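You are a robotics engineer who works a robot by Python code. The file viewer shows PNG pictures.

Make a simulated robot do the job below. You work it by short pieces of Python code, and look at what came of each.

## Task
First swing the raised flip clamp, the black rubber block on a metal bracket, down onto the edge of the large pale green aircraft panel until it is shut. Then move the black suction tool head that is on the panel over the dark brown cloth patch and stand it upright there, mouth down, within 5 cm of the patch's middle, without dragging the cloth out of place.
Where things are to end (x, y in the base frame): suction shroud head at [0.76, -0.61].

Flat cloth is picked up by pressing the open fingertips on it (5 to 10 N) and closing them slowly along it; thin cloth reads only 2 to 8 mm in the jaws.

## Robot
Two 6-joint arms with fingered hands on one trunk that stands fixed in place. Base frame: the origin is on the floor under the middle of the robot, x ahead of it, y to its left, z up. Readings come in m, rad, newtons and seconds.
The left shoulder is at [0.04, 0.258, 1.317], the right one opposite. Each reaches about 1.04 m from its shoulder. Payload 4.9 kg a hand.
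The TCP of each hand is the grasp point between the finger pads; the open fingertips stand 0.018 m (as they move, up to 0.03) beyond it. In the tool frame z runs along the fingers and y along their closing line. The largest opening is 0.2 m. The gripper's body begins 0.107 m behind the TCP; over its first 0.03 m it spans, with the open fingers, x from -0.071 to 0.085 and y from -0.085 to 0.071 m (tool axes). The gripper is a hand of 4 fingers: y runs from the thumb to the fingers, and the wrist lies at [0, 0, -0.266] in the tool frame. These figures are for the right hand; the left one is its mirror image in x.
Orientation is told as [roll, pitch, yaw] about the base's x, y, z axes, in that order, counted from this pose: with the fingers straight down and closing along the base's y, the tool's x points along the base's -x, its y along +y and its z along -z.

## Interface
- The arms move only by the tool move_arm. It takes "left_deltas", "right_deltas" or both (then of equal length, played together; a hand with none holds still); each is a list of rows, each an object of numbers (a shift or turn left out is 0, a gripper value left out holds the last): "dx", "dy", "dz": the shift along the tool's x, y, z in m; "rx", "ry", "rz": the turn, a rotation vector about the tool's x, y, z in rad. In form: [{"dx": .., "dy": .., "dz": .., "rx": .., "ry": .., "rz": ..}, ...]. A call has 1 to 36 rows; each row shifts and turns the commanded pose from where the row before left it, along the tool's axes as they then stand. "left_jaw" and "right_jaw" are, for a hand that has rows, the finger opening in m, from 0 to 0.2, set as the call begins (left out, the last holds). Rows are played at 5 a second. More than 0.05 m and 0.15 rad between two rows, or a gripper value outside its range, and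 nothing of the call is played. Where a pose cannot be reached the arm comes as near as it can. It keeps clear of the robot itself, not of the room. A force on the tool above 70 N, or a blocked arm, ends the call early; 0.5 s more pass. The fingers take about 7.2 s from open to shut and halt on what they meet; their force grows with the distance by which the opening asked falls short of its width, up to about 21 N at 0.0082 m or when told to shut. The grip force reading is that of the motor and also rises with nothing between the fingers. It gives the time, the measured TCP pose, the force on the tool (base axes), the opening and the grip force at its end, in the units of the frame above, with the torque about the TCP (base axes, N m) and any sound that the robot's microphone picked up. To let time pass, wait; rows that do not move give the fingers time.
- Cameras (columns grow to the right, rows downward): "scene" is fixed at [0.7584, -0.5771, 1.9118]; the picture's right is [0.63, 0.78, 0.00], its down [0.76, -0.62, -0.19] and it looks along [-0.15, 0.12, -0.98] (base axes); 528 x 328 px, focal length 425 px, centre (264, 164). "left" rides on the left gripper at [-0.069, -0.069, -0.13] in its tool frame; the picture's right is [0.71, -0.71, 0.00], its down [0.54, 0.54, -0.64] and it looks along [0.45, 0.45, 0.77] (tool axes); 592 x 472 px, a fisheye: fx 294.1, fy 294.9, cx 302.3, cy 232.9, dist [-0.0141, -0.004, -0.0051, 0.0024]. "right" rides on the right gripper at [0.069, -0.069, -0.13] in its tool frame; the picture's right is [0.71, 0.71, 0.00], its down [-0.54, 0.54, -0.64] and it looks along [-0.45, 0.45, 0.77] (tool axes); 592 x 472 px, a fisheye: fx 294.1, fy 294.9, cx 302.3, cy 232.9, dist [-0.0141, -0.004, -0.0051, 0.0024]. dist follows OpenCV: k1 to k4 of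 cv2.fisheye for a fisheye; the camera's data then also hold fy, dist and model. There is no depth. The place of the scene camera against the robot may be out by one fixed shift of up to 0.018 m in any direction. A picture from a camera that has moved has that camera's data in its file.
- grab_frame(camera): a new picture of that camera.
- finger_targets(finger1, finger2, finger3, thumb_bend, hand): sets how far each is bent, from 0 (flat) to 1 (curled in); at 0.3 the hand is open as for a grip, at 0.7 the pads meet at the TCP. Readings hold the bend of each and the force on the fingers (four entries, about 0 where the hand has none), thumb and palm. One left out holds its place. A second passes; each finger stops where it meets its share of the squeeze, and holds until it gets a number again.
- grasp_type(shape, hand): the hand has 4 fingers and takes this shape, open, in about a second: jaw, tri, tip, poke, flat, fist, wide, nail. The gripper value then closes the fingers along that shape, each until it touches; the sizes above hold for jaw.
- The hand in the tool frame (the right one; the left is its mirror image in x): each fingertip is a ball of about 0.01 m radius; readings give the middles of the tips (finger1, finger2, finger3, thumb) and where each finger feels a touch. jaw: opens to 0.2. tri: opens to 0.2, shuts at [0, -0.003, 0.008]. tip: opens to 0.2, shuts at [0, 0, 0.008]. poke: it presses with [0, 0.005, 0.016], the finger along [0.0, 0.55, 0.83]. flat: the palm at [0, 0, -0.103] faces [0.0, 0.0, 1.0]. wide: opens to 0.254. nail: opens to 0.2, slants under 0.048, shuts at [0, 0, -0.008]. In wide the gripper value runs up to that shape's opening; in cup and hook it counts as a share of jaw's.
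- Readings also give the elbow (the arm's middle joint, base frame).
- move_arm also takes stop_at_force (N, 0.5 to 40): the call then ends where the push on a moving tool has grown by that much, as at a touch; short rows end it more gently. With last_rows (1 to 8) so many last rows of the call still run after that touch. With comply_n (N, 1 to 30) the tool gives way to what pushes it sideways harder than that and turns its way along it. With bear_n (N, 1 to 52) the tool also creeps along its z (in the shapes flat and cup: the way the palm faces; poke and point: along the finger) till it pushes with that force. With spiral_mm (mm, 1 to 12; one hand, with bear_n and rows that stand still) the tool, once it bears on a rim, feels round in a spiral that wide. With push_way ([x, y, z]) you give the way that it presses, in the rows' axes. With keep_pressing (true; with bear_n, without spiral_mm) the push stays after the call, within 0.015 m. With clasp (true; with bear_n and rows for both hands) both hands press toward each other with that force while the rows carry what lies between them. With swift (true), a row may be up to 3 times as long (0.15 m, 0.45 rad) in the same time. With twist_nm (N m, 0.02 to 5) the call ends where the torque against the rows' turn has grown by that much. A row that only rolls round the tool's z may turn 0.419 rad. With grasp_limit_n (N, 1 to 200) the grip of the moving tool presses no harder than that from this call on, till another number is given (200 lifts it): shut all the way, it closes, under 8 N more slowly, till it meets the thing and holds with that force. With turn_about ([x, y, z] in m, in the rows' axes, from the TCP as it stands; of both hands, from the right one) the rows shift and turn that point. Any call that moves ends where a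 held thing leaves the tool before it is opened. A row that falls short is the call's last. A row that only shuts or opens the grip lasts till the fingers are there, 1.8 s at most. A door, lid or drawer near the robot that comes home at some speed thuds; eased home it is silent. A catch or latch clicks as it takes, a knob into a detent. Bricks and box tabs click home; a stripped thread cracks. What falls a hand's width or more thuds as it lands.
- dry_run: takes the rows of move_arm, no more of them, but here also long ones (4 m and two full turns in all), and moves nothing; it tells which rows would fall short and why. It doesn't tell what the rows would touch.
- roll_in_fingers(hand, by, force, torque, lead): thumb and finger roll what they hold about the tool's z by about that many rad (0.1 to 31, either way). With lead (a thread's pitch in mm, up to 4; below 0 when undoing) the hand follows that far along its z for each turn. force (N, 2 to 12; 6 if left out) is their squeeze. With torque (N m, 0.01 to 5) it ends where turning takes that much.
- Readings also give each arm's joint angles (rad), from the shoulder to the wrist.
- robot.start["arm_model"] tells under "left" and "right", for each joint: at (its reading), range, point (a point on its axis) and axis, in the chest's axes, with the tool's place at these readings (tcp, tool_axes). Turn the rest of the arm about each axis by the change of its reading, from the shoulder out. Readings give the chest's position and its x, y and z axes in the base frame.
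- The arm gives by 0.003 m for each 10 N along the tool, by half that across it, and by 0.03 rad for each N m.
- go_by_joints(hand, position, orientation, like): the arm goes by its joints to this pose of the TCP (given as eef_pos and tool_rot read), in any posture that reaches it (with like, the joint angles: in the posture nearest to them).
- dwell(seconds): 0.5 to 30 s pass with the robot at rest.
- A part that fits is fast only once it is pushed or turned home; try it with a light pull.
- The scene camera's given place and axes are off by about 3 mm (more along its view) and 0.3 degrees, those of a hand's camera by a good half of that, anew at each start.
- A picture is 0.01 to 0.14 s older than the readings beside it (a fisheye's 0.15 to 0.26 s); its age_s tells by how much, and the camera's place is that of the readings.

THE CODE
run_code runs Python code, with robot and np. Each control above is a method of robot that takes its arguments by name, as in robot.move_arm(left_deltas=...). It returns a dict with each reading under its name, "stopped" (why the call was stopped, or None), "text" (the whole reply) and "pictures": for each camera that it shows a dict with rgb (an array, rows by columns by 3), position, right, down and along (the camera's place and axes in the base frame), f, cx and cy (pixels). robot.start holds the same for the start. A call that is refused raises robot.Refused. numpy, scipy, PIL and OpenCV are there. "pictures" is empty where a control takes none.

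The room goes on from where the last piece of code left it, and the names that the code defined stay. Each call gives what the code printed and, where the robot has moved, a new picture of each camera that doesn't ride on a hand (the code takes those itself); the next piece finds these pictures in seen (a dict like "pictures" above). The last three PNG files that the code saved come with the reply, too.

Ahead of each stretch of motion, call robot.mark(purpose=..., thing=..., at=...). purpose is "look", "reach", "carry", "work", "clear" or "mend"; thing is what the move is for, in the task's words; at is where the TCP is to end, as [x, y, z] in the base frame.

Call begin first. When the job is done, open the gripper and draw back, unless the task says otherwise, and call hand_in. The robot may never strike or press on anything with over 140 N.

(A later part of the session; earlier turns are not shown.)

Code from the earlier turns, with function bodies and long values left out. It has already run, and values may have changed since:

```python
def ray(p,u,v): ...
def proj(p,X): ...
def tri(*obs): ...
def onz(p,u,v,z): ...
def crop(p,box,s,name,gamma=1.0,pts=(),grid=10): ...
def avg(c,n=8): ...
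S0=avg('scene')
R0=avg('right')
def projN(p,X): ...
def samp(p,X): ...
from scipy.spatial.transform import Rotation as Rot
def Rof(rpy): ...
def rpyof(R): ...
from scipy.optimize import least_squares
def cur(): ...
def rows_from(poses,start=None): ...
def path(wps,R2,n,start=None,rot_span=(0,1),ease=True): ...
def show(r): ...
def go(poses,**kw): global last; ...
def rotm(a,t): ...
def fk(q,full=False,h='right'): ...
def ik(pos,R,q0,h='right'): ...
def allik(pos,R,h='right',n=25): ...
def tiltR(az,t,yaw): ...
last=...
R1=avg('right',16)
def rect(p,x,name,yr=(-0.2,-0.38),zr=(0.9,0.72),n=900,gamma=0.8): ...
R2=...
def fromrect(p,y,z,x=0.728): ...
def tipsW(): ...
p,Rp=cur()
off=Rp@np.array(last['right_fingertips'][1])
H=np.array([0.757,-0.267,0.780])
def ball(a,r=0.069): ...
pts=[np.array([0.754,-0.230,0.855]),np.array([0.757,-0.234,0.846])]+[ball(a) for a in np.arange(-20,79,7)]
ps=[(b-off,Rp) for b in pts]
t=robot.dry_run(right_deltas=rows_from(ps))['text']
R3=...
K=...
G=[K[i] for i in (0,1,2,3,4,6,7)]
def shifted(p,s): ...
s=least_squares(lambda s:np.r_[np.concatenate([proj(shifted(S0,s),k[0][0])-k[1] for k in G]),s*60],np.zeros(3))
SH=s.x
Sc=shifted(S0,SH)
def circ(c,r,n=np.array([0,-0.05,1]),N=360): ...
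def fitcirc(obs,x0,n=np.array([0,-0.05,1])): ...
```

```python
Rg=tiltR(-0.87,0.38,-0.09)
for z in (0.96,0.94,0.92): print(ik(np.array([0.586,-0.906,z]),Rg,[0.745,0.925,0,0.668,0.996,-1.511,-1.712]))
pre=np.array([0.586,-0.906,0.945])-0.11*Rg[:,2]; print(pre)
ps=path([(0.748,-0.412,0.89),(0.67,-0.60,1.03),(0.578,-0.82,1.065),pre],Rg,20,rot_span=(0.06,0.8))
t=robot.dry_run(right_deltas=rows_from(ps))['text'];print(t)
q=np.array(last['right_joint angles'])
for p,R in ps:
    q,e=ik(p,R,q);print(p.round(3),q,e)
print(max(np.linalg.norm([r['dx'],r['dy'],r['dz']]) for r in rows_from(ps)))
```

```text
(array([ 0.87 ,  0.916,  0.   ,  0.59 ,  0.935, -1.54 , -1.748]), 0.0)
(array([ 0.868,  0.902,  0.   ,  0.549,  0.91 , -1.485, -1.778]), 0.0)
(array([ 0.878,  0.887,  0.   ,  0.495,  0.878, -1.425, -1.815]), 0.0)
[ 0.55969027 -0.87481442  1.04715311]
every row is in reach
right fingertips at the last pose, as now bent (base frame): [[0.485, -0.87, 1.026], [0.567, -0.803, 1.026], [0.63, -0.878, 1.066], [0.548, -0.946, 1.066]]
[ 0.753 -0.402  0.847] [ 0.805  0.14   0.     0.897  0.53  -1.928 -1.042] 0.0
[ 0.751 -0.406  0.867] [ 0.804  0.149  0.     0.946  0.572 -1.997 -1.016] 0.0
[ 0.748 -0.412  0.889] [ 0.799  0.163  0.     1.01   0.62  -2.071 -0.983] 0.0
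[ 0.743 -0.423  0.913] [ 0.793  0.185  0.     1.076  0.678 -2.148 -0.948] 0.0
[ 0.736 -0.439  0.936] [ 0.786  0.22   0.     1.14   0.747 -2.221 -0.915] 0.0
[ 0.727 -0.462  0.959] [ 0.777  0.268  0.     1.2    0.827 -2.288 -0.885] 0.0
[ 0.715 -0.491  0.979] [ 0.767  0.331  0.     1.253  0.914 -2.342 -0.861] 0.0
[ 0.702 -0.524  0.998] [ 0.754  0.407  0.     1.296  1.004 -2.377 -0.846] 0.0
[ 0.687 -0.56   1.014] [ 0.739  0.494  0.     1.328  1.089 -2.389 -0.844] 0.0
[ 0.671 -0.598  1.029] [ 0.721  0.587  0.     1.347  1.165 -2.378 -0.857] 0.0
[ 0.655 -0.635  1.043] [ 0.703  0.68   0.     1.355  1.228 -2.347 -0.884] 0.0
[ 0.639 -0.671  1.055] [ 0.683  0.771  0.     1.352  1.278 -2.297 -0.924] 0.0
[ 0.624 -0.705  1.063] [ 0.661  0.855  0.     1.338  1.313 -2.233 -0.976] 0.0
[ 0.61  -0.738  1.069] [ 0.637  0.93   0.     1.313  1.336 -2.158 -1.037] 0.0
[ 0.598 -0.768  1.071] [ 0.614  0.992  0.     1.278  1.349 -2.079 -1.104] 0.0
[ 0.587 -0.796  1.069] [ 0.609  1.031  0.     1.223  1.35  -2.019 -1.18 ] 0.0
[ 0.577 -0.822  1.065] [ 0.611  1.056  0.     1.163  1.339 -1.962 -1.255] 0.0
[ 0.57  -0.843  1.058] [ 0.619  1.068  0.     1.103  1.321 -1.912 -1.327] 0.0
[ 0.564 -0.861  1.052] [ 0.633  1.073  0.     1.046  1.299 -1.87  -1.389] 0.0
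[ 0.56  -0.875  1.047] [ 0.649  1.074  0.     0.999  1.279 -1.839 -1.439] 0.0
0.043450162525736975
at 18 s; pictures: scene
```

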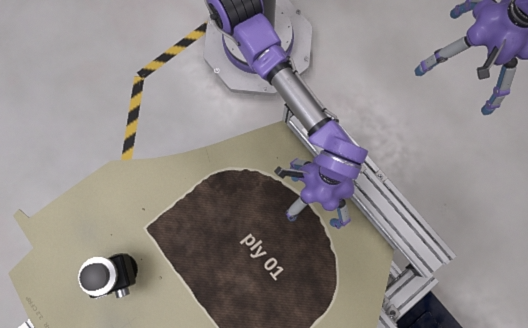

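```python
for t in (0.38,0.35,0.32,0.29):
    for z in (0.97,0.94,0.91): print(t,z,ik(np.array([0.586,-0.906,z]),tiltR(-0.87,t,-0.09),[0.745,0.925,0,0.668,0.996,-1.511,-1.712]))
for z in (0.95,0.97,0.99,1.01): print(onz(Sc,92.5,276.5,z),onz(Sc,96,275.3,z))
```

```text
0.38 0.97 (array([ 0.874,  0.922,  0.   ,  0.607,  0.945, -1.566, -1.734]), 0.0)
0.38 0.94 (array([ 0.868,  0.902,  0.   ,  0.549,  0.91 , -1.485, -1.778]), 0.0)
0.38 0.91 (array([ 0.888,  0.878,  0.   ,  0.46 ,  0.859, -1.392, -1.837]), 0.0)
0.35 0.97 (array([ 0.96 ,  0.904,  0.   ,  0.514,  0.893, -1.569, -1.772]), 0.0)
0.35 0.94 (array([ 0.966,  0.885,  0.   ,  0.439,  0.85 , -1.479, -1.824]), 0.0)
0.35 0.91 (array([ 1.03 ,  0.859,  0.   ,  0.292,  0.763, -1.353, -1.908]), 0.0)
0.32 0.97 (array([ 1.077,  0.885,  0.   ,  0.38 ,  0.808, -1.547, -1.827]), 0.0)
0.32 0.94 (array([ 1.189,  0.86 ,  0.   ,  0.17 ,  0.671, -1.38 , -1.934]), 0.0)
0.32 0.91 (array([ 1.131,  0.851,  0.   ,  0.17 ,  0.688, -1.318, -1.952]), 0.0042)
0.29 0.97 (array([ 1.251,  0.867,  0.   ,  0.17 ,  0.659, -1.466, -1.908]), 0.0023)
0.29 0.94 (array([ 1.193,  0.86 ,  0.   ,  0.17 ,  0.678, -1.406, -1.926]), 0.0054)
0.29 0.91 (array([ 1.136,  0.852,  0.   ,  0.17 ,  0.695, -1.344, -1.943]), 0.0096)
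[ 0.5799 -0.9119  0.95  ] [ 0.5826 -0.9044  0.95  ]
[ 0.5838 -0.9049  0.97  ] [ 0.5865 -0.8976  0.97  ]
[ 0.5877 -0.898   0.99  ] [ 0.5903 -0.8909  0.99  ]
[ 0.5916 -0.8911  1.01  ] [ 0.5941 -0.8841  1.01  ]
at 18 s; pictures: none, as the robot has not moved
```

```python
Rg=tiltR(-0.87,0.34,-0.09)
pre=np.array([0.586,-0.906,0.945])-0.105*Rg[:,2]
ps=path([(0.748,-0.412,0.89),(0.67,-0.60,1.02),(0.58,-0.82,1.055),pre],Rg,19,rot_span=(0.06,0.85))
t=robot.dry_run(right_deltas=rows_from(ps))['text'];print(t)
if 'fall short' not in t:
    robot.mark(purpose='reach',thing='suction tool head',at=pre.round(3).tolist())
    go(ps)
    R4=avg('right',12); crop(R4,(0,0,592,472),2,'a.png',0.7,grid=50)
    S4=shifted(avg('scene'),SH); crop(S4,(290,135,400,235),8,'b.png',0.7)
```

```text
every row is in reach
right fingertips at the last pose, as now bent (base frame): [[0.488, -0.874, 1.025], [0.57, -0.806, 1.024], [0.634, -0.883, 1.061], [0.552, -0.951, 1.061]]
stopped: None
time: 22.2
right_eef_pos: [0.5596, -0.8757, 1.0501]
right_tool_rot: [-0.251, -0.236, -0.059]
right_ft_force: [0.0, 0.0, -0.4]
right_moment: [0.0, -0.02, 0.02]
right_opening: 0.1306
right_gripper_force: 0.0
right_shape: jaw
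right_bend: [0.44, 0.44, 0.44, 0.44]
right_finger forces: [0.0, 0.1, 0.1, 0.1, 0.1, 0.0]
right_fingertips: [[0.0746, 0.0, 0.0074], [0.0, 0.0747, 0.0082], [-0.0745, 0.0001, 0.008], [-0.0005, -0.0751, 0.0088]]
right_joint angles: [0.738, 1.037, 0.0, 0.929, 1.236, -1.899, -1.463]
right_elbow: [0.1912, -0.5804, 1.1959]
right joints allow a turn about the tool's z of: [4.363, -1.396]
at 22 s; pictures: scene, a.png, b.png
```

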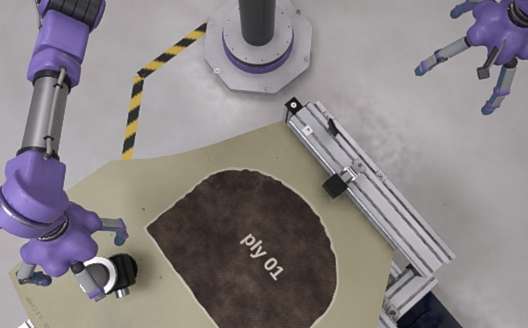

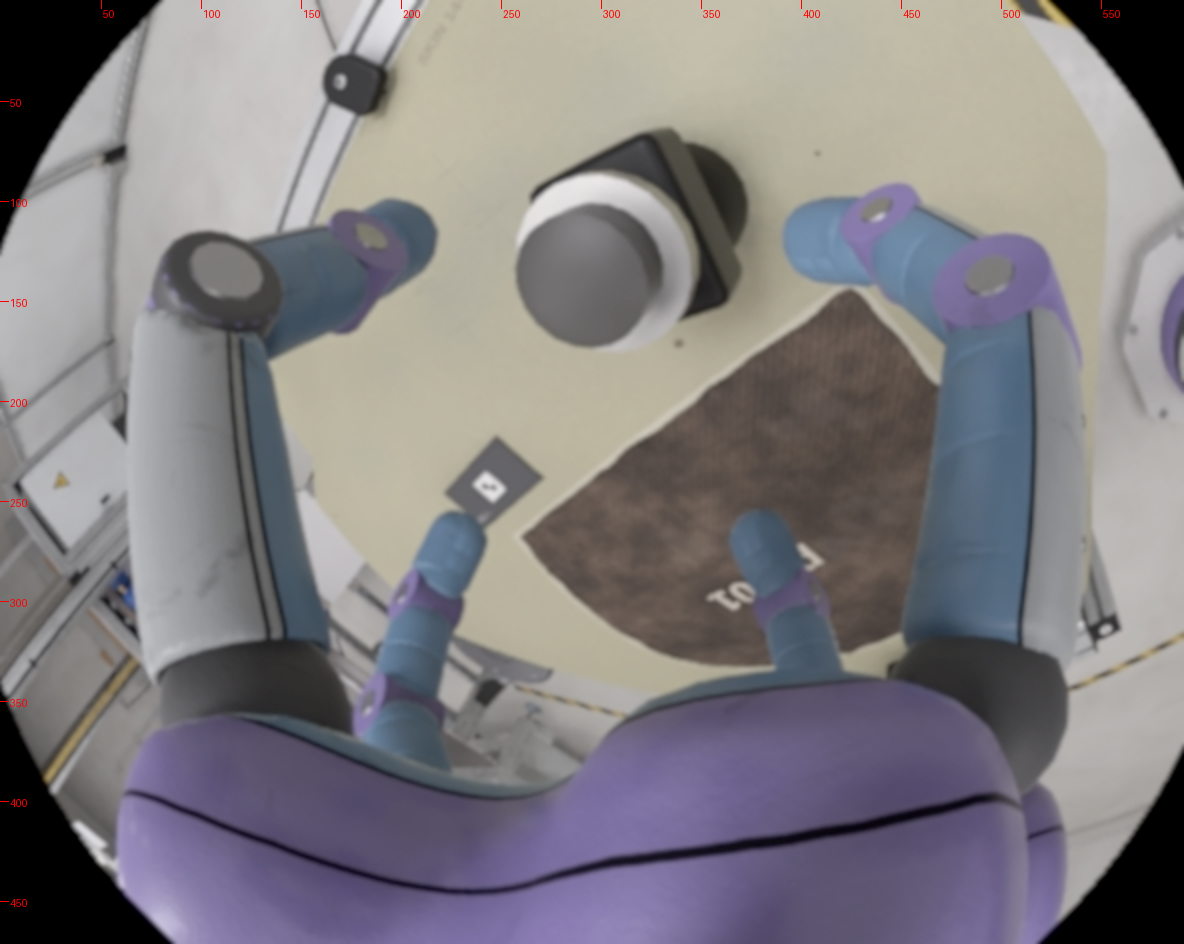

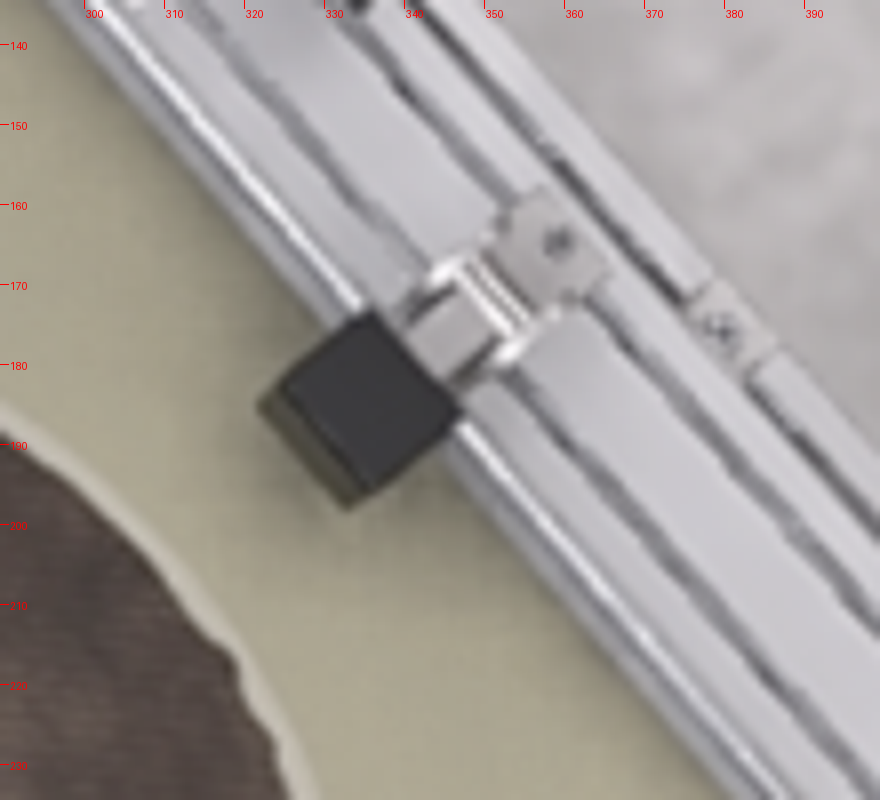

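```python
crop(R4,(250,55,380,185),9,'a.png',0.6)
print('clamp top front',tri((S4,324.3,182.5),(R3,387,227)),'bottom front',tri((S4,321.5,185),(R3,386,189)),'top back',tri((S4,335.5,172.7),(R3,417.5,263)))
```

```text
clamp top front (array([ 0.7362, -0.3449,  0.7905]), [0.0007, 0.0007]) bottom front (array([ 0.7355, -0.3438,  0.7305]), [0.0, 0.0]) top back (array([ 0.7349, -0.3048,  0.7925]), [0.0005, 0.0005])
at 22 s; pictures: a.png
```

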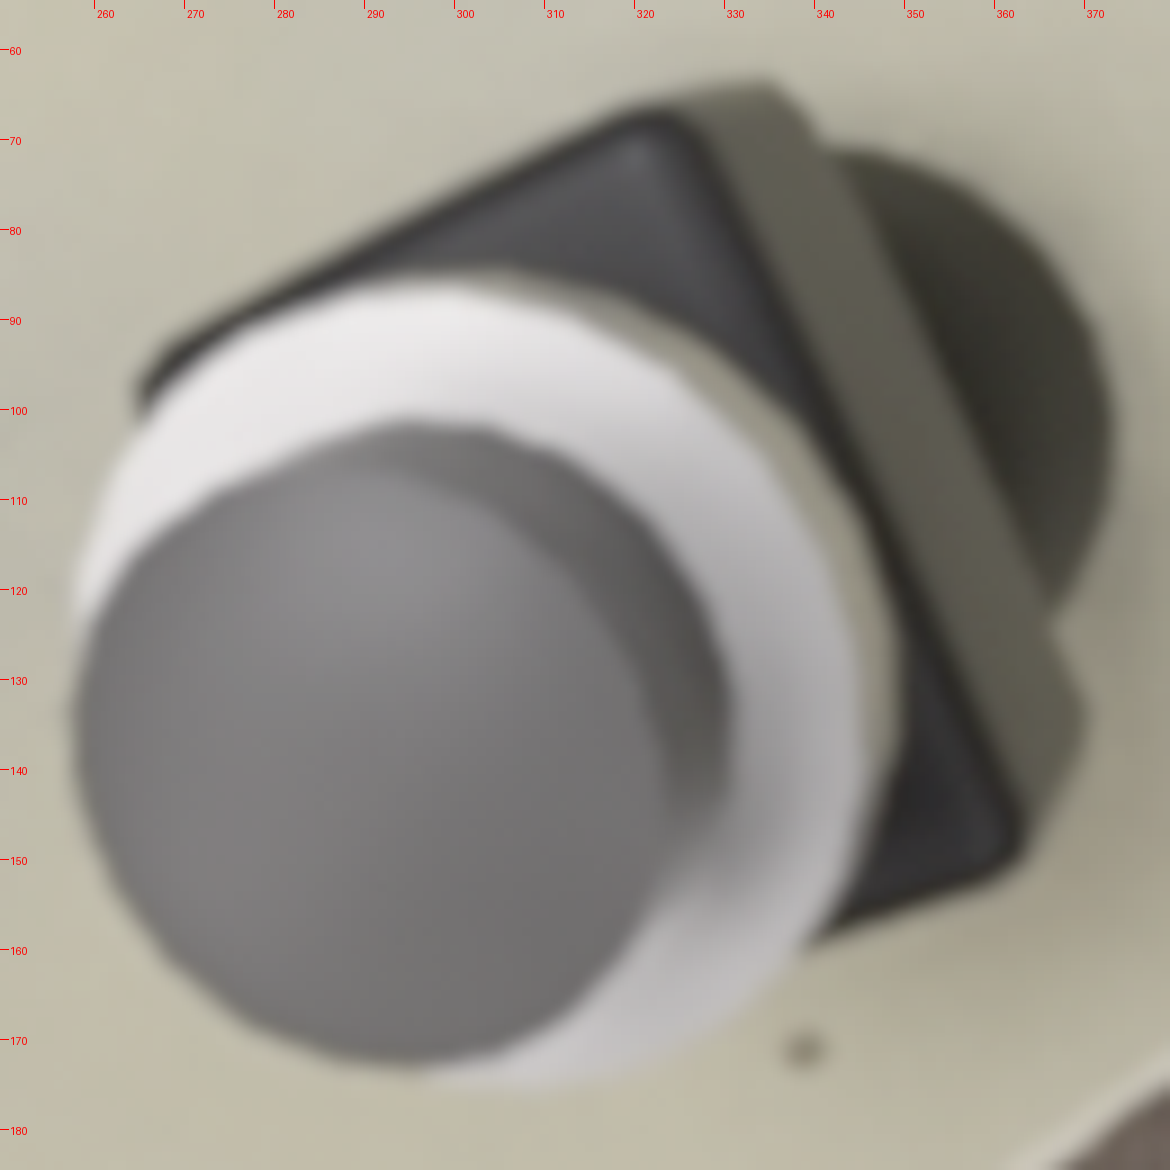

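```python
def o(p,L): return [(p,*x) for x in L]
print('ring top',fitcirc(o(Sc,[(78,276),(97,256),(115.5,275),(96,295.5)])+o(R0,[(2,152),(10,170),(15,190),(12,203)])+o(R4,[(258,120),(266,100),(295,86),(324,96),(340,116),(345.5,140),(338,160),(310,175.5)]),[.58,-.9,.95,.04]))
print('ring bot',fitcirc(o(R0,[(2,146),(10,155),(18,175),(20,188),(17,200)])+o(R4,[(305,84.5),(325,90.5),(340,103),(349.5,128),(346,148)]),[.58,-.9,.94,.04]))
print('knob top',fitcirc(o(Sc,[(79.5,277),(92,290),(105.5,276),(92,263),(83,267),(83,286)])+o(R4,[(257.5,135),(265,116),(290,107),(312,117),(323.5,143),(315,165),(294,173.5),(270,162)]),[.58,-.9,.97,.03]))
print('knob bot',fitcirc(o(Sc,[(109.5,275),(98,262),(106,266),(105,284)])+o(R0,[(0,164),(6,176),(9.3,190),(7,198)])+o(R4,[(297,101),(315,107),(327,120),(331,135),(328,148)]),[.58,-.9,.95,.03]))
print('base',fitcirc(o(Sc,[(137,268),(132,256.5),(120,252.5),(135.5,276)])+o(R0,[(61,102),(72,109),(79,124),(65,156)])+o(R4,[(345,71),(360,78),(370,90),(373.3,103),(369,118)]),[.58,-.9,.8,.04]))
print('A',tri((Sc,121.5,254.8),(R0,39,158),(R4,362,150)),'D',tri((R0,3,128),(R4,322,67)),'Db',tri((R0,26,111.5),(R4,335,63)),'Ab',tri((R0,63,141),(R4,370.5,134)))
print('dot',tri((Sc,111.3,234),(R0,78.3,73),(R4,408.5,76.3)),tri((Sc,160.5,277),(R4,338.7,171.2)))
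print('patch corners',tri((Sc,146.5,228),(R4,424,144)),onz(R4,261,268,0.8))
# neck
for uv in [(16,146.5),(26,165),(22,175)]: print(onz(R0,*uv,0.90))
```

```text
ring top (array([ 0.5832, -0.9119,  0.936 ,  0.0427]), array([-0.0019,  0.0039,  0.002 , -0.0033,  0.0033, -0.0011, -0.0015,
       -0.0003,  0.0023,  0.002 ,  0.0004, -0.0015, -0.0025, -0.0015,
       -0.0011,  0.0007]))
ring bot (array([ 0.584 , -0.9123,  0.9274,  0.0436]), array([-0.0011,  0.0011, -0.    , -0.0005,  0.0005, -0.0004,  0.0001,
        0.0008,  0.0002, -0.0007]))
knob top (array([ 0.5828, -0.911 ,  0.9612,  0.0292]), array([-0.0025, -0.0031,  0.0017,  0.0019,  0.0012, -0.0043,  0.0036,
        0.0029,  0.0012,  0.0002, -0.0017, -0.0022, -0.0003,  0.0013]))
knob bot (array([ 0.5831, -0.9102,  0.9399,  0.0299]), array([ 0.0012,  0.0025,  0.0022, -0.0032,  0.    ,  0.    ,  0.0008,
        0.0015,  0.0014, -0.0001, -0.0011, -0.0022, -0.0031]))
base (array([ 0.5844, -0.9046,  0.798 ,  0.0456]), array([ 0.0006,  0.0039,  0.0033, -0.0024, -0.0007,  0.0008,  0.0005,
        0.0012,  0.0006, -0.0003, -0.001 , -0.0021, -0.0045]))
A (array([ 0.5708, -0.8538,  0.8964]), [0.0043, 0.0025, 0.0029]) D (array([ 0.5405, -0.9432,  0.8904]), [0.0028, 0.0028]) Db (array([ 0.5393, -0.9426,  0.8406]), [0.0016, 0.0016]) Ab (array([ 0.5708, -0.8552,  0.8462]), [0.003, 0.003])
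dot (array([ 0.4929, -0.8701,  0.7928]), [0.0034, 0.002, 0.0029]) (array([ 0.6612, -0.8343,  0.7912]), [0.0031, 0.0031])
patch corners (array([ 0.5372, -0.7889,  0.7877]), [0.0025, 0.0025]) [ 0.9486 -0.7901  0.8   ]
[ 0.561 -0.902  0.9  ]
[ 0.5854 -0.8849  0.9   ]
[ 0.6034 -0.8996  0.9   ]
at 22 s; pictures: none, as the robot has not moved
```

```python
p,R=cur()
def toolpt(u,v,axis,val):
    O,d=ray(R4,u,v);O=R.T@(O-p);d=R.T@d;return (O+d*(val-O[axis])/d[axis]).round(4)
print('thumb PIP',toolpt(112,134,0,0.014),'DIP open',toolpt(137,82,0,0.012),'DIP .13',toolpt(185,118,0,0.012),'base',toolpt(128,345,0,0.0))
print('f1 PIP',toolpt(501,136,1,-0.013),toolpt(494.5,137,1,-0.013),'DIP open',toolpt(472,83,1,-0.012),'DIP .13',toolpt(438.5,104.5,1,-0.012),'base',toolpt(490,345,1,0.0))
print('nozzle',tri((Sc,119.5,296),(R0,32,196.5)), onz(Sc,115,289.5,0.87),onz(Sc,127,286,0.87),onz(Sc,116.5,297.5,0.87),onz(Sc,129.5,293.5,0.87))
print('hand cams only: A',tri((R0,39,158),(R4,362,150)),'D',tri((R0,3,128),(R4,322,67)),'C',onz(R4,265,97,0.889),tri((Sc,89,296.5),(R4,265,97)))
for z in (0.89,0.895): print([onz(R4,*uv,z) for uv in [(362,150),(322,67),(265,97)]])
print('dot',tri((R0,78.3,73),(R4,408.5,76.3)))
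T=tipsW();print(T)
crop(S4,(0,200,150,320),7,'a.png',0.7,pts=T)
crop(R4,(150,60,460,320),4,'b.png',0.7,pts=T,grid=20)
```

```text
thumb PIP [ 0.014  -0.0931 -0.0601] DIP open [ 0.012  -0.1076 -0.0204] DIP .13 [ 0.012  -0.0806 -0.0197] base [-0.     -0.0587 -0.1046]
f1 PIP [ 0.0942 -0.013  -0.0606] [ 0.0925 -0.013  -0.059 ] DIP open [ 0.1077 -0.012  -0.0211] DIP .13 [ 0.0899 -0.012  -0.0182] base [ 0.0607  0.     -0.1058]
nozzle (array([ 0.6462, -0.9059,  0.8884]), [0.004, 0.004]) [ 0.6226 -0.9149  0.87  ] [ 0.6339 -0.8881  0.87  ] [ 0.6398 -0.9226  0.87  ] [ 0.6517 -0.8934  0.87  ]
hand cams only: A (array([ 0.5707, -0.8564,  0.8971]), [0.0013, 0.0013]) D (array([ 0.5405, -0.9432,  0.8904]), [0.0028, 0.0028]) C [ 0.606  -0.9692  0.889 ] (array([ 0.6017, -0.9651,  0.8954]), [0.0026, 0.0026])
[array([ 0.5723, -0.8556,  0.89  ]), array([ 0.5378, -0.9438,  0.89  ]), array([ 0.6055, -0.969 ,  0.89  ])]
[array([ 0.5702, -0.8564,  0.895 ]), array([ 0.5364, -0.9431,  0.895 ]), array([ 0.6029, -0.9679,  0.895 ])]
dot (array([ 0.4942, -0.8725,  0.7907]), [0.0014, 0.0014])
[[ 0.4888 -0.8734  1.0257]
 [ 0.5699 -0.8059  1.0243]
 [ 0.6336 -0.882   1.06  ]
 [ 0.5533 -0.9504  1.0601]]
at 22 s; pictures: a.png, b.png
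```

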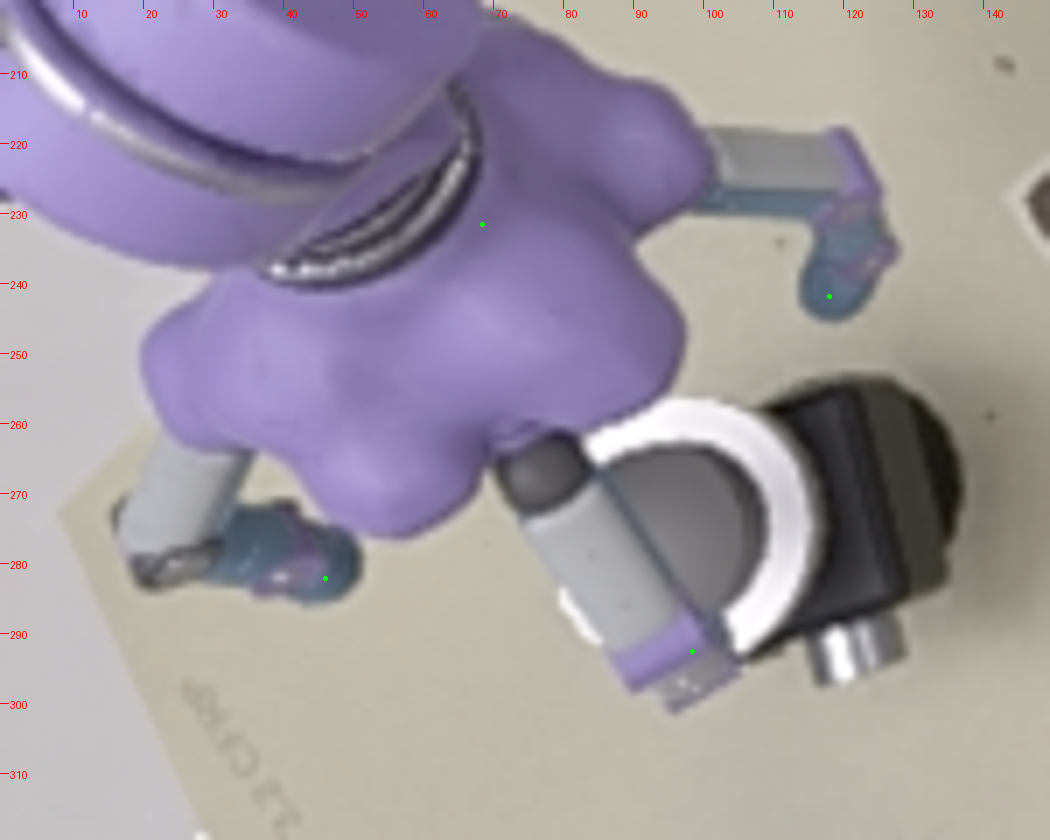

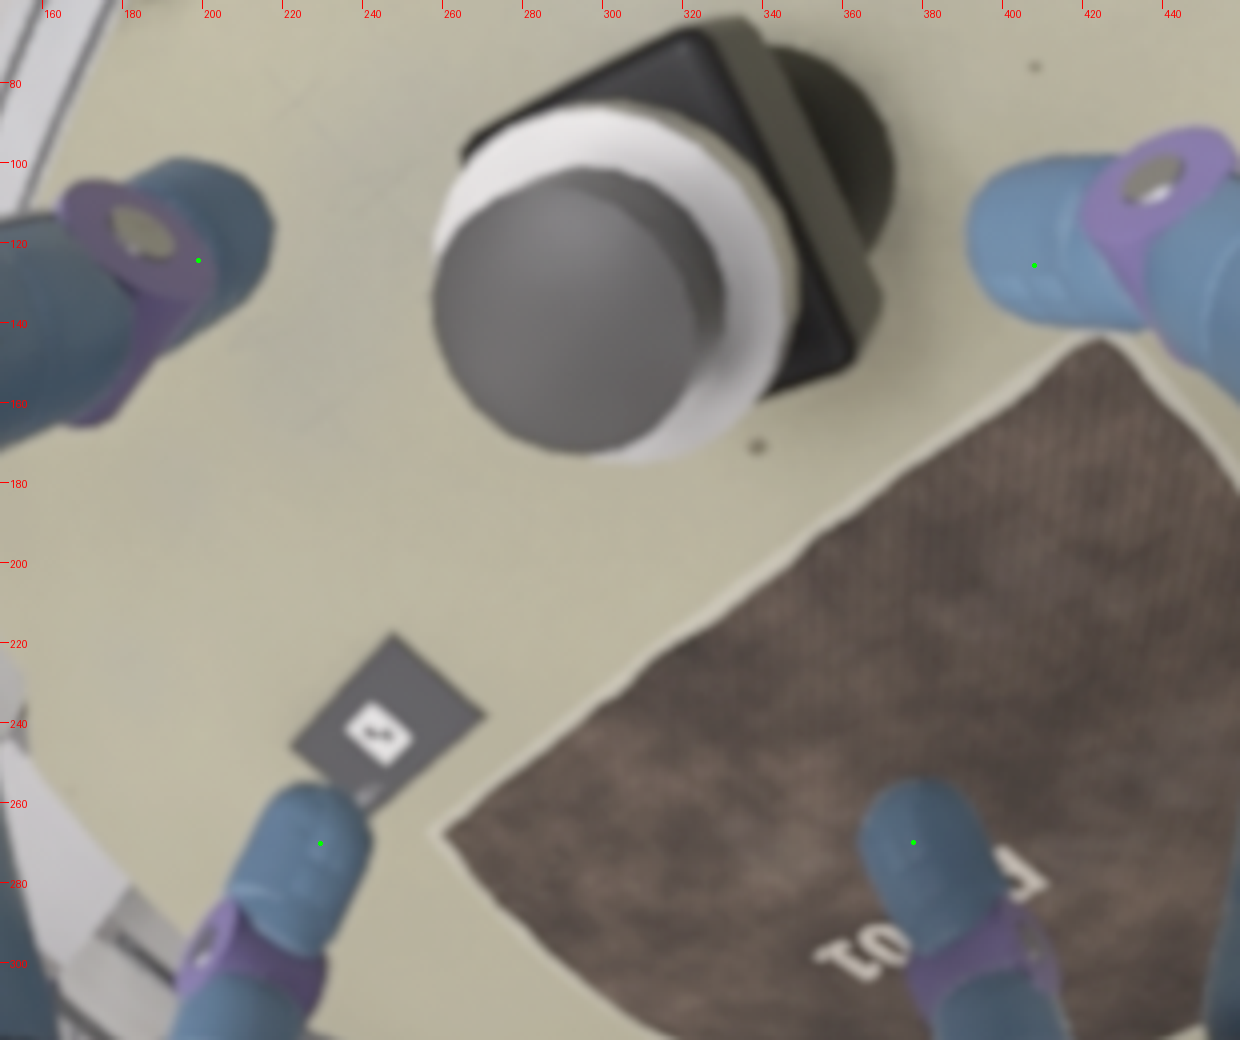

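```python
u=np.array([0.935,-0.354,0]);v=np.array([0.354,0.935,0])
Rg=tiltR(-0.89,0.39,-0.36)
BC=np.array([0.587,-0.910,0.869])
g=BC-0.005*v-0.008*Rg[:,2]; print(g,ik(g,Rg,last['right_joint angles']))
pre2=g+[0,-0.001,0.03]
ps=path([g+[-0.004,0.004,0.105],pre2],Rg,11,rot_span=(0,0.6))
t=robot.dry_run(right_deltas=rows_from(ps+[(g,Rg)]))['text'];print(t)
if 'fall short' not in t:
    robot.mark(purpose='reach',thing='suction tool head',at=g.round(3).tolist())
    go(ps)
    R5=avg('right',12); crop(R5,(0,0,592,472),2,'a.png',0.6,grid=50)
```

```text
[ 0.58331564 -0.91231153  0.87639927] (array([ 1.054,  0.843,  0.   ,  0.17 ,  0.686, -1.176, -1.725]), 0.0004)
every row is in reach
right fingertips at the last pose, as now bent (base frame): [[0.518, -0.894, 0.845], [0.614, -0.849, 0.855], [0.652, -0.94, 0.894], [0.557, -0.985, 0.883]]
stopped: None
time: 24.9
right_eef_pos: [0.583, -0.9159, 0.9062]
right_tool_rot: [-0.213, -0.342, -0.325]
right_ft_force: [-0.1, -0.1, -0.6]
right_moment: [-0.01, 0.0, 0.01]
right_opening: 0.1306
right_gripper_force: 0.0
right_shape: jaw
right_bend: [0.44, 0.44, 0.44, 0.44]
right_finger forces: [0.1, 0.0, 0.0, 0.1, 0.0, 0.0]
right_fingertips: [[0.0746, 0.0, 0.0074], [0.0, 0.0747, 0.0082], [-0.0745, 0.0001, 0.008], [-0.0005, -0.0751, 0.0088]]
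right_joint angles: [0.895, 0.88, 0.0, 0.433, 0.831, -1.344, -1.593]
right_elbow: [0.2449, -0.5448, 1.1938]
right joints allow a turn about the tool's z of: [4.538, -1.396]
at 25 s; pictures: scene, a.png
```

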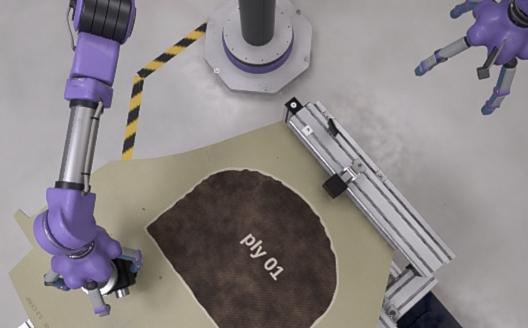

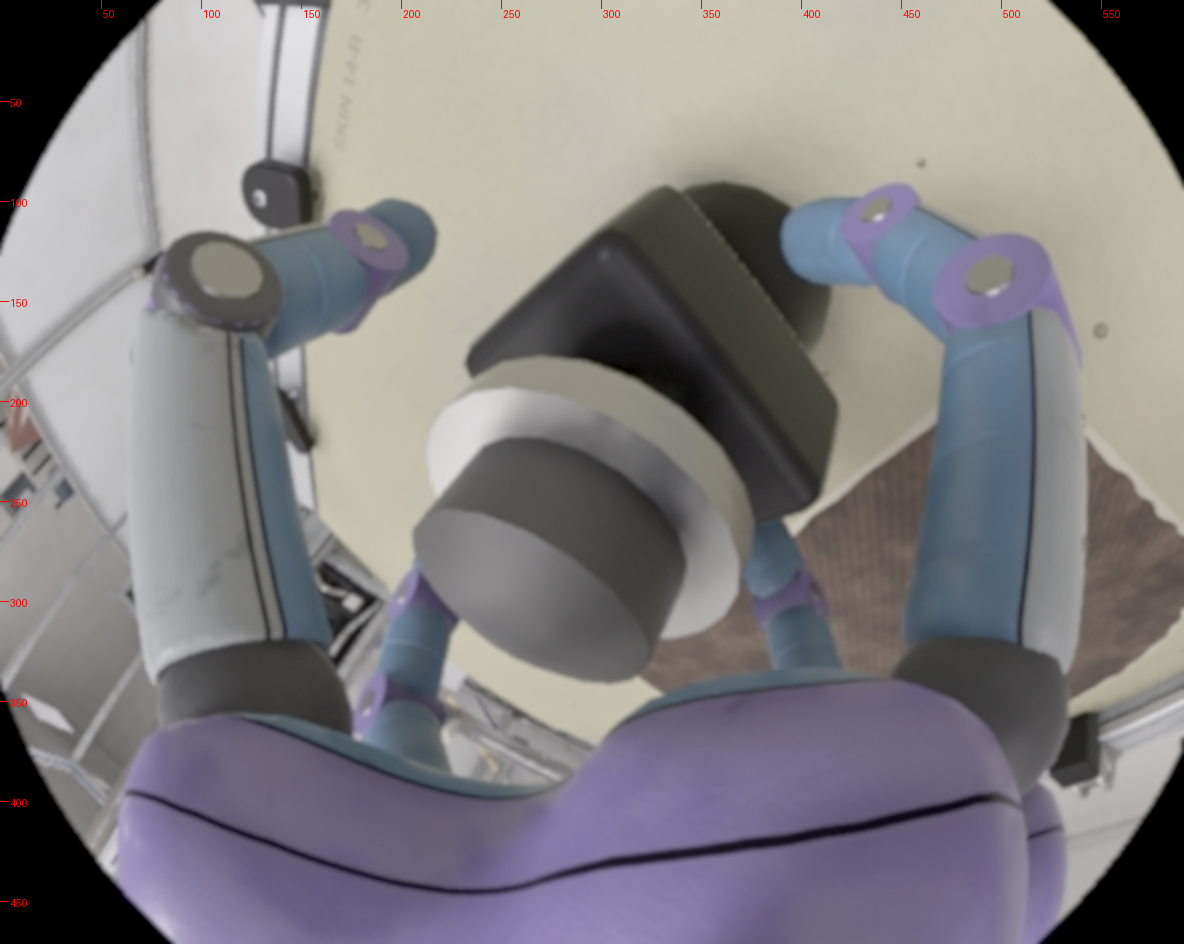

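```python
for nm,a,b in [('D',(322,67),(305.5,114)),('Db',(335,63),(334,92)),('A',(362,150),(407,252)),('Ab',(370.5,134),(419.5,204)),('C',(265,97),(232.5,179)),('dot',(408.5,76.3),(460.3,81))]:
    print(nm,tri((R4,*a),(R5,*b)))
print('ring top',fitcirc(o(R5,[(214,225),(225,201),(255,194),(290,203),(330,228),(360,262),(369,290),(355,314)])+o(R4,[(258,120),(266,100),(295,86),(324,96),(340,116),(345.5,140),(338,160),(310,175.5)]),[.58,-.9,.95,.04]))
print('knob top',fitcirc(o(R5,[(207,272),(230,254),(265,262),(300,283),(325,318),(305,341),(270,335),(230,308)])+o(R4,[(257.5,135),(265,116),(290,107),(312,117),(323.5,143),(315,165),(294,173.5),(270,162)]),[.58,-.9,.97,.03]))
print('base',fitcirc(o(R5,[(345,93),(363,90.5),(385,97),(414,150),(409,170)])+o(R0,[(61,102),(72,109),(79,124),(65,156)])+o(R4,[(345,71),(360,78),(370,90),(373.3,103),(369,118)]),[.58,-.9,.8,.04]))
crop(R5,(190,80,440,350),4,'a.png',0.55,grid=20)
```

```text
D (array([ 0.5395, -0.943 ,  0.8848]), [0.0015, 0.0015])
Db (array([ 0.5354, -0.94  ,  0.8502]), [0.0018, 0.0018])
A (array([ 0.5654, -0.8574,  0.9053]), [0.001, 0.001])
Ab (array([ 0.5593, -0.8584,  0.8687]), [0.0013, 0.0013])
C (array([ 0.6055, -0.9679,  0.8904]), [0.001, 0.001])
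dot (array([ 0.4902, -0.8748,  0.8161]), [0.0002, 0.0002])
ring top (array([ 0.5806, -0.9114,  0.9444,  0.0413]), array([-0.003 , -0.0011, -0.0004, -0.0002, -0.0002,  0.0006,  0.0014,
        0.0011,  0.0014,  0.002 ,  0.0017,  0.0002, -0.0009, -0.0006,
       -0.0011, -0.0008]))
knob top (array([ 0.581 , -0.9119,  0.9649,  0.0298]), array([-0.0019, -0.0016,  0.001 ,  0.0026,  0.0015,  0.0003,  0.0023,
       -0.0002,  0.0014,  0.0007, -0.0003, -0.0005, -0.0017, -0.0023,
       -0.001 , -0.0004]))
base (array([ 0.5862, -0.9057,  0.796 ,  0.046 ]), array([-0.0017,  0.0001,  0.0011,  0.0004,  0.002 , -0.0002,  0.0007,
       -0.0001,  0.0003,  0.0007,  0.0005,  0.0003, -0.0006, -0.0032]))
at 25 s; pictures: a.png
```

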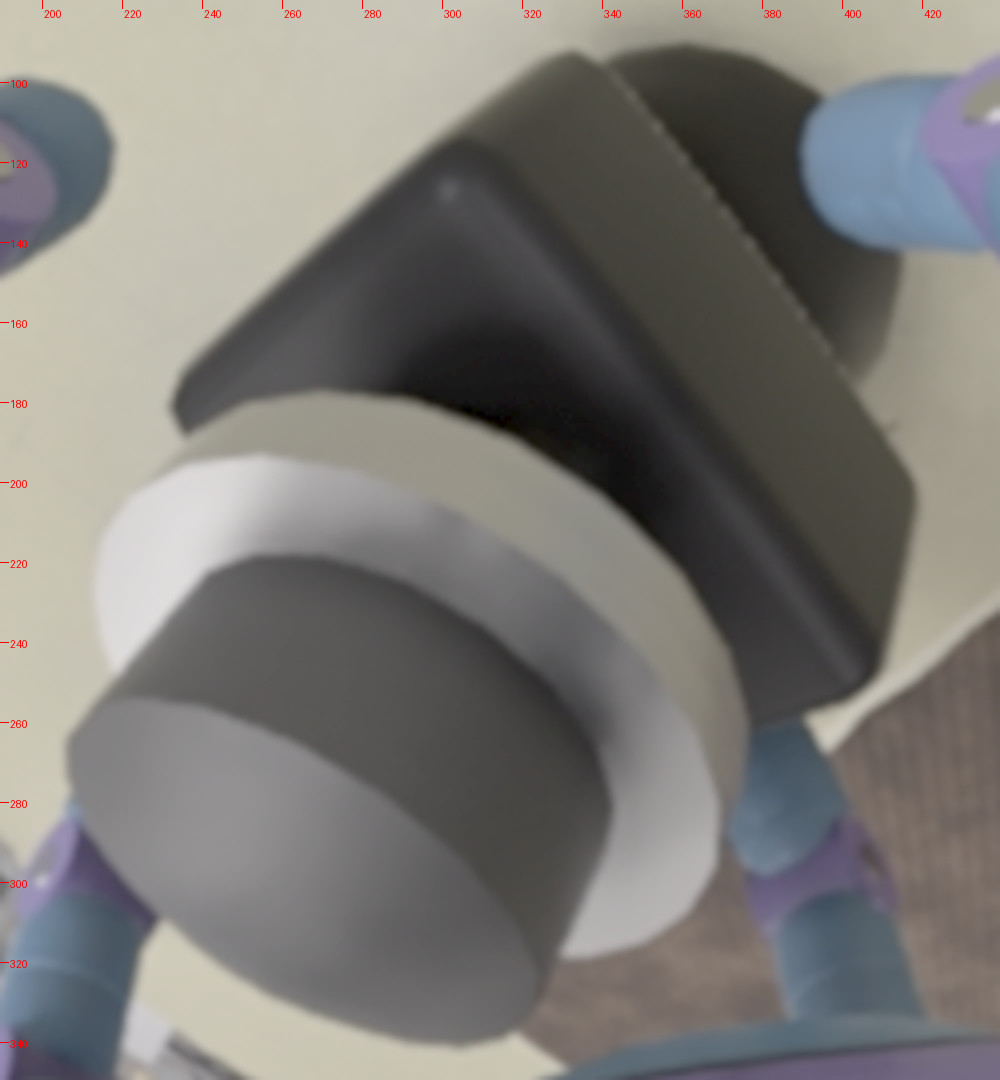

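```python
for nm,a,b,c in [('D',(322,67),(305.5,114),(3,128)),('Db',(335,63),(334,92),(26,111.5)),('A',(362,150),(407,252),(41,159)),('Ab',(370.5,134),(419.5,204),(63,141))]:
    print(nm,tri((R4,*a),(R5,*b),(R0,*c)),tri((R5,*b),(R0,*c)))
n=np.array([-0.01,-0.05,1]);n/=np.linalg.norm(n);uu=u-n*(u@n);uu/=np.linalg.norm(uu);vv=np.cross(n,uu);HB=np.array([uu,vv,n])
BC=np.array([0.586,-0.910,0.871])
for g in [np.array([0.583,-0.9115,0.879])]:
  print(ik(g,Rg,last['right_joint angles']))
  for nm,d,ax,h in [('f1',[1,0,0],0,.037),('f2',[0,1,0],1,.047),('f3',[-1,0,0],0,.037),('th',[0,-1,0],1,.047)]:
    for r in np.arange(0.075,0.02,-0.0005):
        X=HB@(g+Rg@(np.array(d)*r+[0,0,0.008])-BC)
        if abs(X[ax])<h+0.0105: print(nm,round(r,4),X.round(4));break
```

```text
D (array([ 0.5393, -0.9421,  0.8901]), [0.0023, 0.0027, 0.0038]) (array([ 0.5396, -0.9405,  0.891 ]), [0.003, 0.003])
Db (array([ 0.5388, -0.9408,  0.8421]), [0.0025, 0.0017, 0.0014]) (array([ 0.5389, -0.939 ,  0.8435]), [0.0006, 0.0006])
A (array([ 0.5717, -0.8541,  0.8966]), [0.0031, 0.0018, 0.0018]) (array([ 0.5724, -0.8523,  0.8973]), [0.0003, 0.0003])
Ab (array([ 0.5694, -0.8528,  0.85  ]), [0.0046, 0.0026, 0.0026]) (array([ 0.5702, -0.8503,  0.8512]), [0.0007, 0.0007])
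(array([ 0.98 ,  0.85 ,  0.   ,  0.27 ,  0.745, -1.233, -1.679]), 0.0)
f1 0.0505 [-0.0472 -0.0065 -0.0161]
f2 0.063 [ 0.0024  0.0571 -0.0144]
f3 0.05 [ 0.0474 -0.0014  0.0175]
th 0.055 [-0.0015 -0.0573  0.0141]
at 25 s; pictures: none, as the robot has not moved
```

```python
Rg=tiltR(-0.89,0.395,-0.36)
g=np.array([0.5835,-0.911,0.878])
go(path([g],Rg,4),right_jaw=0.124,stop_at_force=6)
if not last['stopped']:
    R6=avg('right')
    last=robot.move_arm(right_deltas=[{}],right_jaw=0.0);show(last)
    print(tipsW()); print(((tipsW()-BC)@HB.T).round(4))
    R7=avg('right'); crop(R6,(0,0,592,472),2,'a.png',0.6,grid=50); crop(R7,(0,0,592,472),2,'b.png',0.6,grid=50)
```

```text
stopped: None
time: 26.4
right_eef_pos: [0.584, -0.9099, 0.8787]
right_tool_rot: [-0.207, -0.334, -0.325]
right_ft_force: [-0.4, 0.1, -0.4]
right_moment: [-0.01, 0.01, -0.02]
right_opening: 0.124
right_gripper_force: 0.1
right_shape: jaw
right_bend: [0.45, 0.45, 0.45, 0.45]
right_finger forces: [0.0, 0.0, 0.1, 0.0, 0.0, 0.0]
right_fingertips: [[0.0722, 0.0005, 0.0081], [-0.0002, 0.0721, 0.0083], [-0.0712, -0.0006, 0.0087], [0.0006, -0.0719, 0.0082]]
right_joint angles: [0.963, 0.848, 0.0, 0.293, 0.752, -1.243, -1.663]
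right_elbow: [0.2617, -0.5387, 1.2025]
right joints allow a turn about the tool's z of: [4.712, -1.222]
stopped: None
time: 28.8
right_eef_pos: [0.5838, -0.9116, 0.8785]
right_tool_rot: [-0.207, -0.33, -0.325]
right_ft_force: [1.3, -2.5, 0.1]
right_mean force: [0.15, -0.07, 0.19]
right_moment: [0.09, 0.03, -0.03]
right_opening: 0.0897
right_gripper_force: 21.0
right_shape: jaw
right_bend: [0.55, 0.49, 0.53, 0.52]
right_finger forces: [16.1, 17.0, 18.5, 0.0, 18.1, 0.0]
right_fingertips: [[0.0475, -0.0002, 0.0069], [0.0001, 0.0636, 0.0081], [-0.0519, 0.0001, 0.0086], [0.0002, -0.0531, 0.0072]]
right_touch: [[0.0409, 0.0002, 0.01], [0.0003, 0.0569, 0.0092], [-0.046, 0.0006, 0.0054], [0.0002, -0.0466, 0.0056]]
right_joint angles: [0.977, 0.846, 0.0, 0.276, 0.742, -1.237, -1.67]
right_elbow: [0.2619, -0.5364, 1.2056]
right joints allow a turn about the tool's z of: [4.712, -1.222]
[[ 0.5428 -0.8995  0.8568]
 [ 0.6095 -0.8563  0.8586]
 [ 0.6324 -0.9297  0.8873]
 [ 0.5654 -0.9618  0.8821]]
[[-0.044  -0.0062 -0.0143]
 [ 0.0031  0.0578 -0.0153]
 [ 0.0502 -0.0012  0.0168]
 [-0.001  -0.0551  0.0139]]
at 29 s; pictures: scene, a.png, b.png
```

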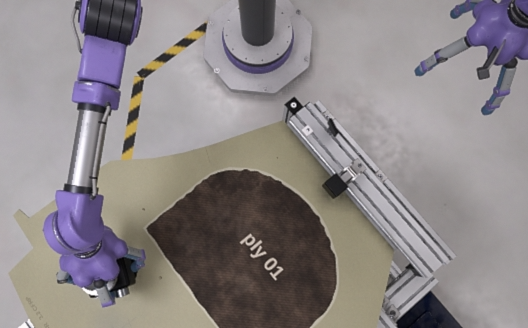

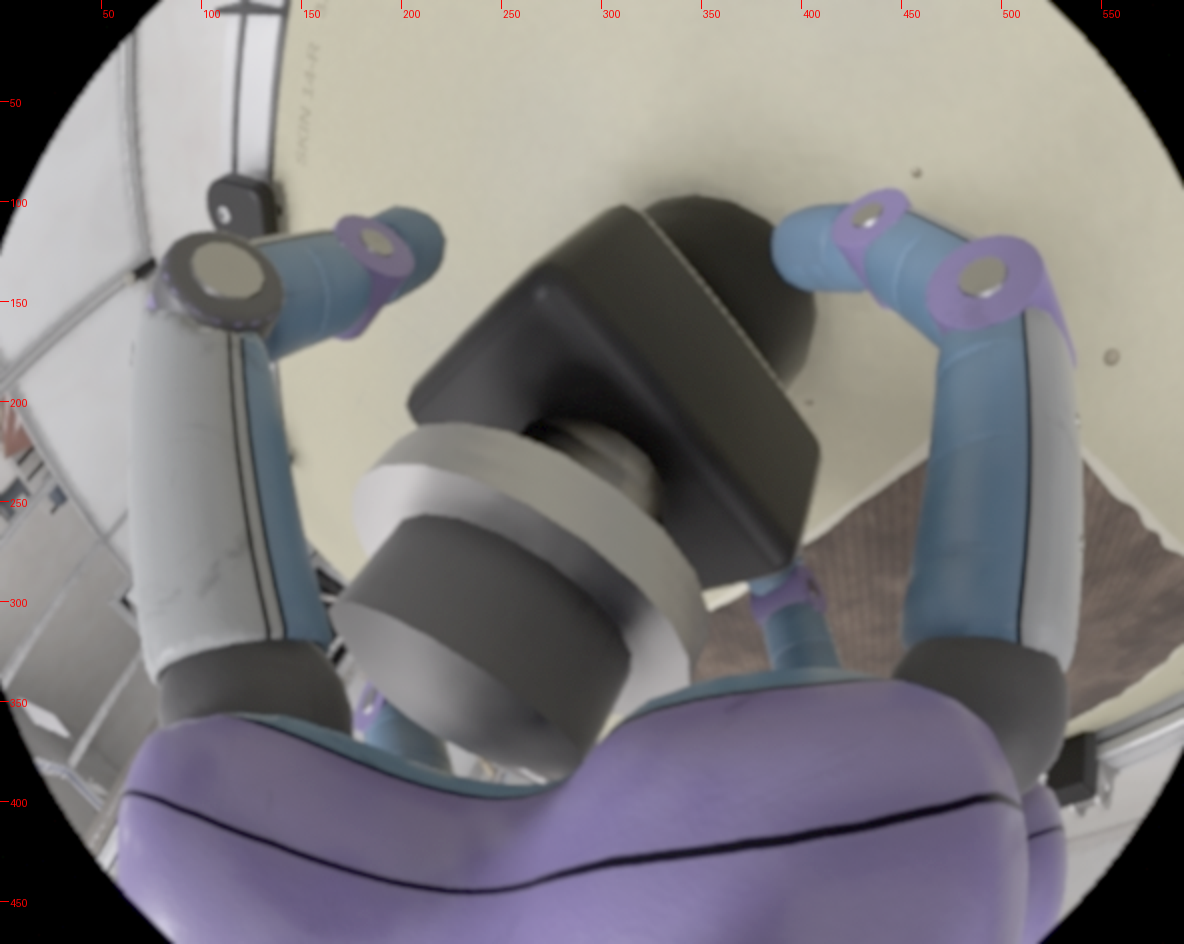

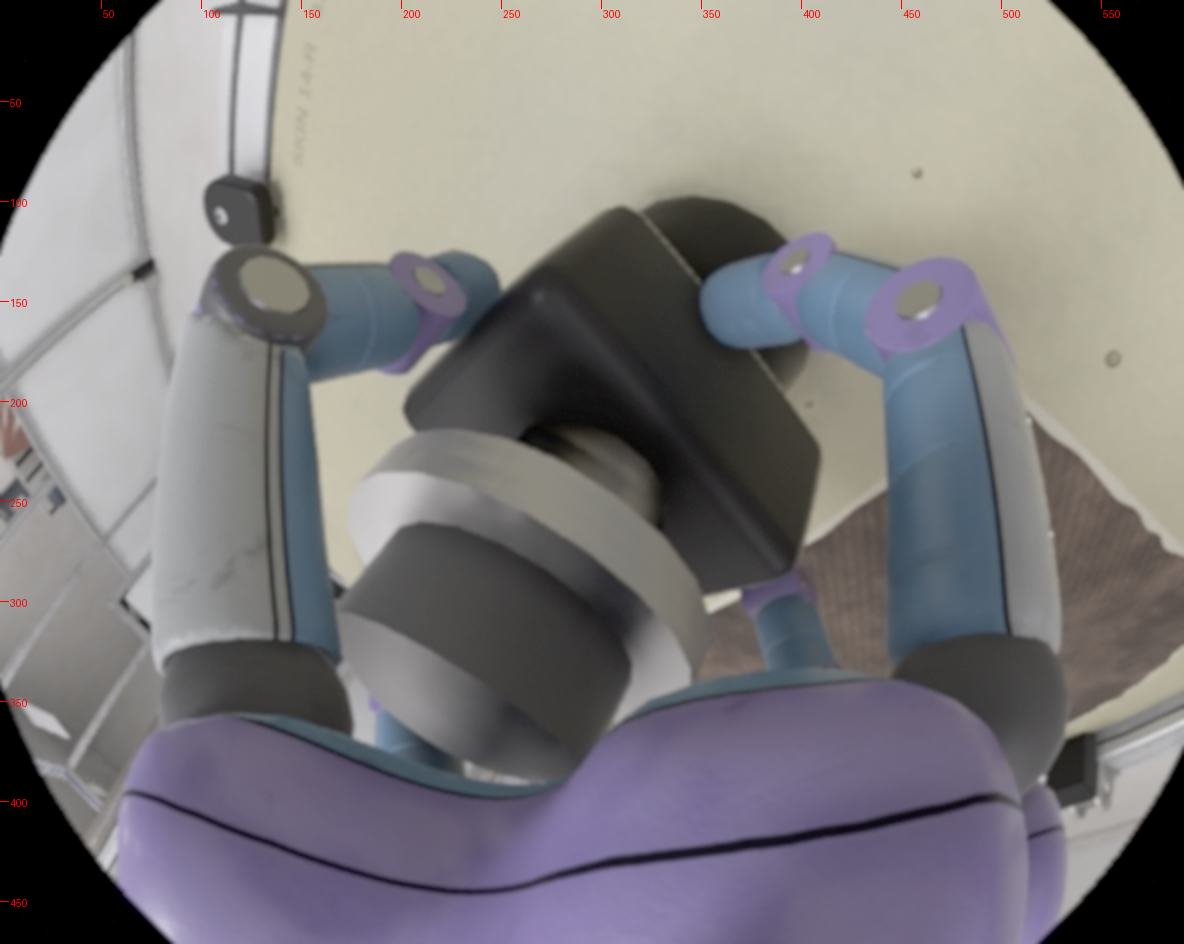

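```python
p,R=cur()
base0=np.array([0.588,-0.905,0.796]); n0=np.array([-0.015,-0.055,1]);n0/=np.linalg.norm(n0)
bT=R.T@(base0-p); nT=R.T@n0
n1=np.array([0,0.12,1]);n1/=np.linalg.norm(n1)
ax=np.cross(n0,n1);Rd=Rot.from_rotvec(ax/np.linalg.norm(ax)*np.arcsin(np.linalg.norm(ax))).as_matrix()@R
base1=np.array([0.76,-0.615,0.787]); pd=base1-Rd@bT; print(pd,rpyof(Rd))
ps=path([p+[0.002,0.004,0.035],p+[0.03,0.05,0.065],pd+[-0.03,-0.05,0.068],pd+[0,0,0.025]],Rd,20,rot_span=(0.1,0.85))
print(np.array([(a+b@bT) for a,b in ps]).round(3))
t=robot.dry_run(right_deltas=rows_from(ps+[(pd-[0,0,0.015],Rd)]))['text'];print(t)
if 'fall short' not in t:
    robot.mark(purpose='carry',thing='suction tool head',at=pd.round(3).tolist())
    go(ps)
    R8=avg('right'); crop(R8,(0,0,592,472),2,'a.png',0.6,grid=50)
```

```text
[ 0.75703684 -0.60717665  0.86944674] [-0.389133   -0.36645664 -0.26448566]
[[ 0.588 -0.905  0.807]
 [ 0.588 -0.904  0.82 ]
 [ 0.591 -0.9    0.834]
 [ 0.597 -0.89   0.846]
 [ 0.607 -0.874  0.855]
 [ 0.62  -0.854  0.862]
 [ 0.633 -0.833  0.868]
 [ 0.646 -0.811  0.874]
 [ 0.659 -0.788  0.878]
 [ 0.672 -0.765  0.88 ]
 [ 0.685 -0.743  0.88 ]
 [ 0.696 -0.722  0.878]
 [ 0.708 -0.702  0.873]
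 [ 0.718 -0.684  0.866]
 [ 0.728 -0.668  0.858]
 [ 0.736 -0.654  0.847]
 [ 0.744 -0.641  0.837]
 [ 0.751 -0.63   0.827]
 [ 0.756 -0.622  0.818]
 [ 0.76  -0.615  0.812]]
every row is in reach
right fingertips at the last pose, as now bent (base frame): [[0.717, -0.598, 0.832], [0.784, -0.555, 0.826], [0.806, -0.623, 0.867], [0.74, -0.655, 0.868]]
stopped: None
time: 33.2
right_eef_pos: [0.7567, -0.6059, 0.8942]
right_tool_rot: [-0.386, -0.367, -0.271]
right_ft_force: [-0.1, -0.7, -7.9]
right_moment: [-0.02, 0.0, -0.05]
right_opening: 0.0891
right_gripper_force: 20.1
right_shape: jaw
right_bend: [0.55, 0.48, 0.54, 0.52]
right_finger forces: [15.8, 17.8, 18.8, 0.0, 17.4, 0.1]
right_fingertips: [[0.0469, 0.001, 0.008], [0.0001, 0.0636, 0.0081], [-0.0512, 0.0017, 0.0082], [0.0, -0.0518, 0.0069]]
right_touch: [[0.0414, 0.0016, 0.0106], [-0.0003, 0.0582, 0.0084], [-0.0459, -0.0001, 0.006], [0.0004, -0.0462, 0.0057]]
right_joint angles: [0.794, 0.36, 0.0, 0.901, 0.346, -1.663, -0.942]
right_elbow: [0.3129, -0.3911, 1.0939]
right joints allow a turn about the tool's z of: [3.84, -1.92]
at 33 s; pictures: scene, a.png
```

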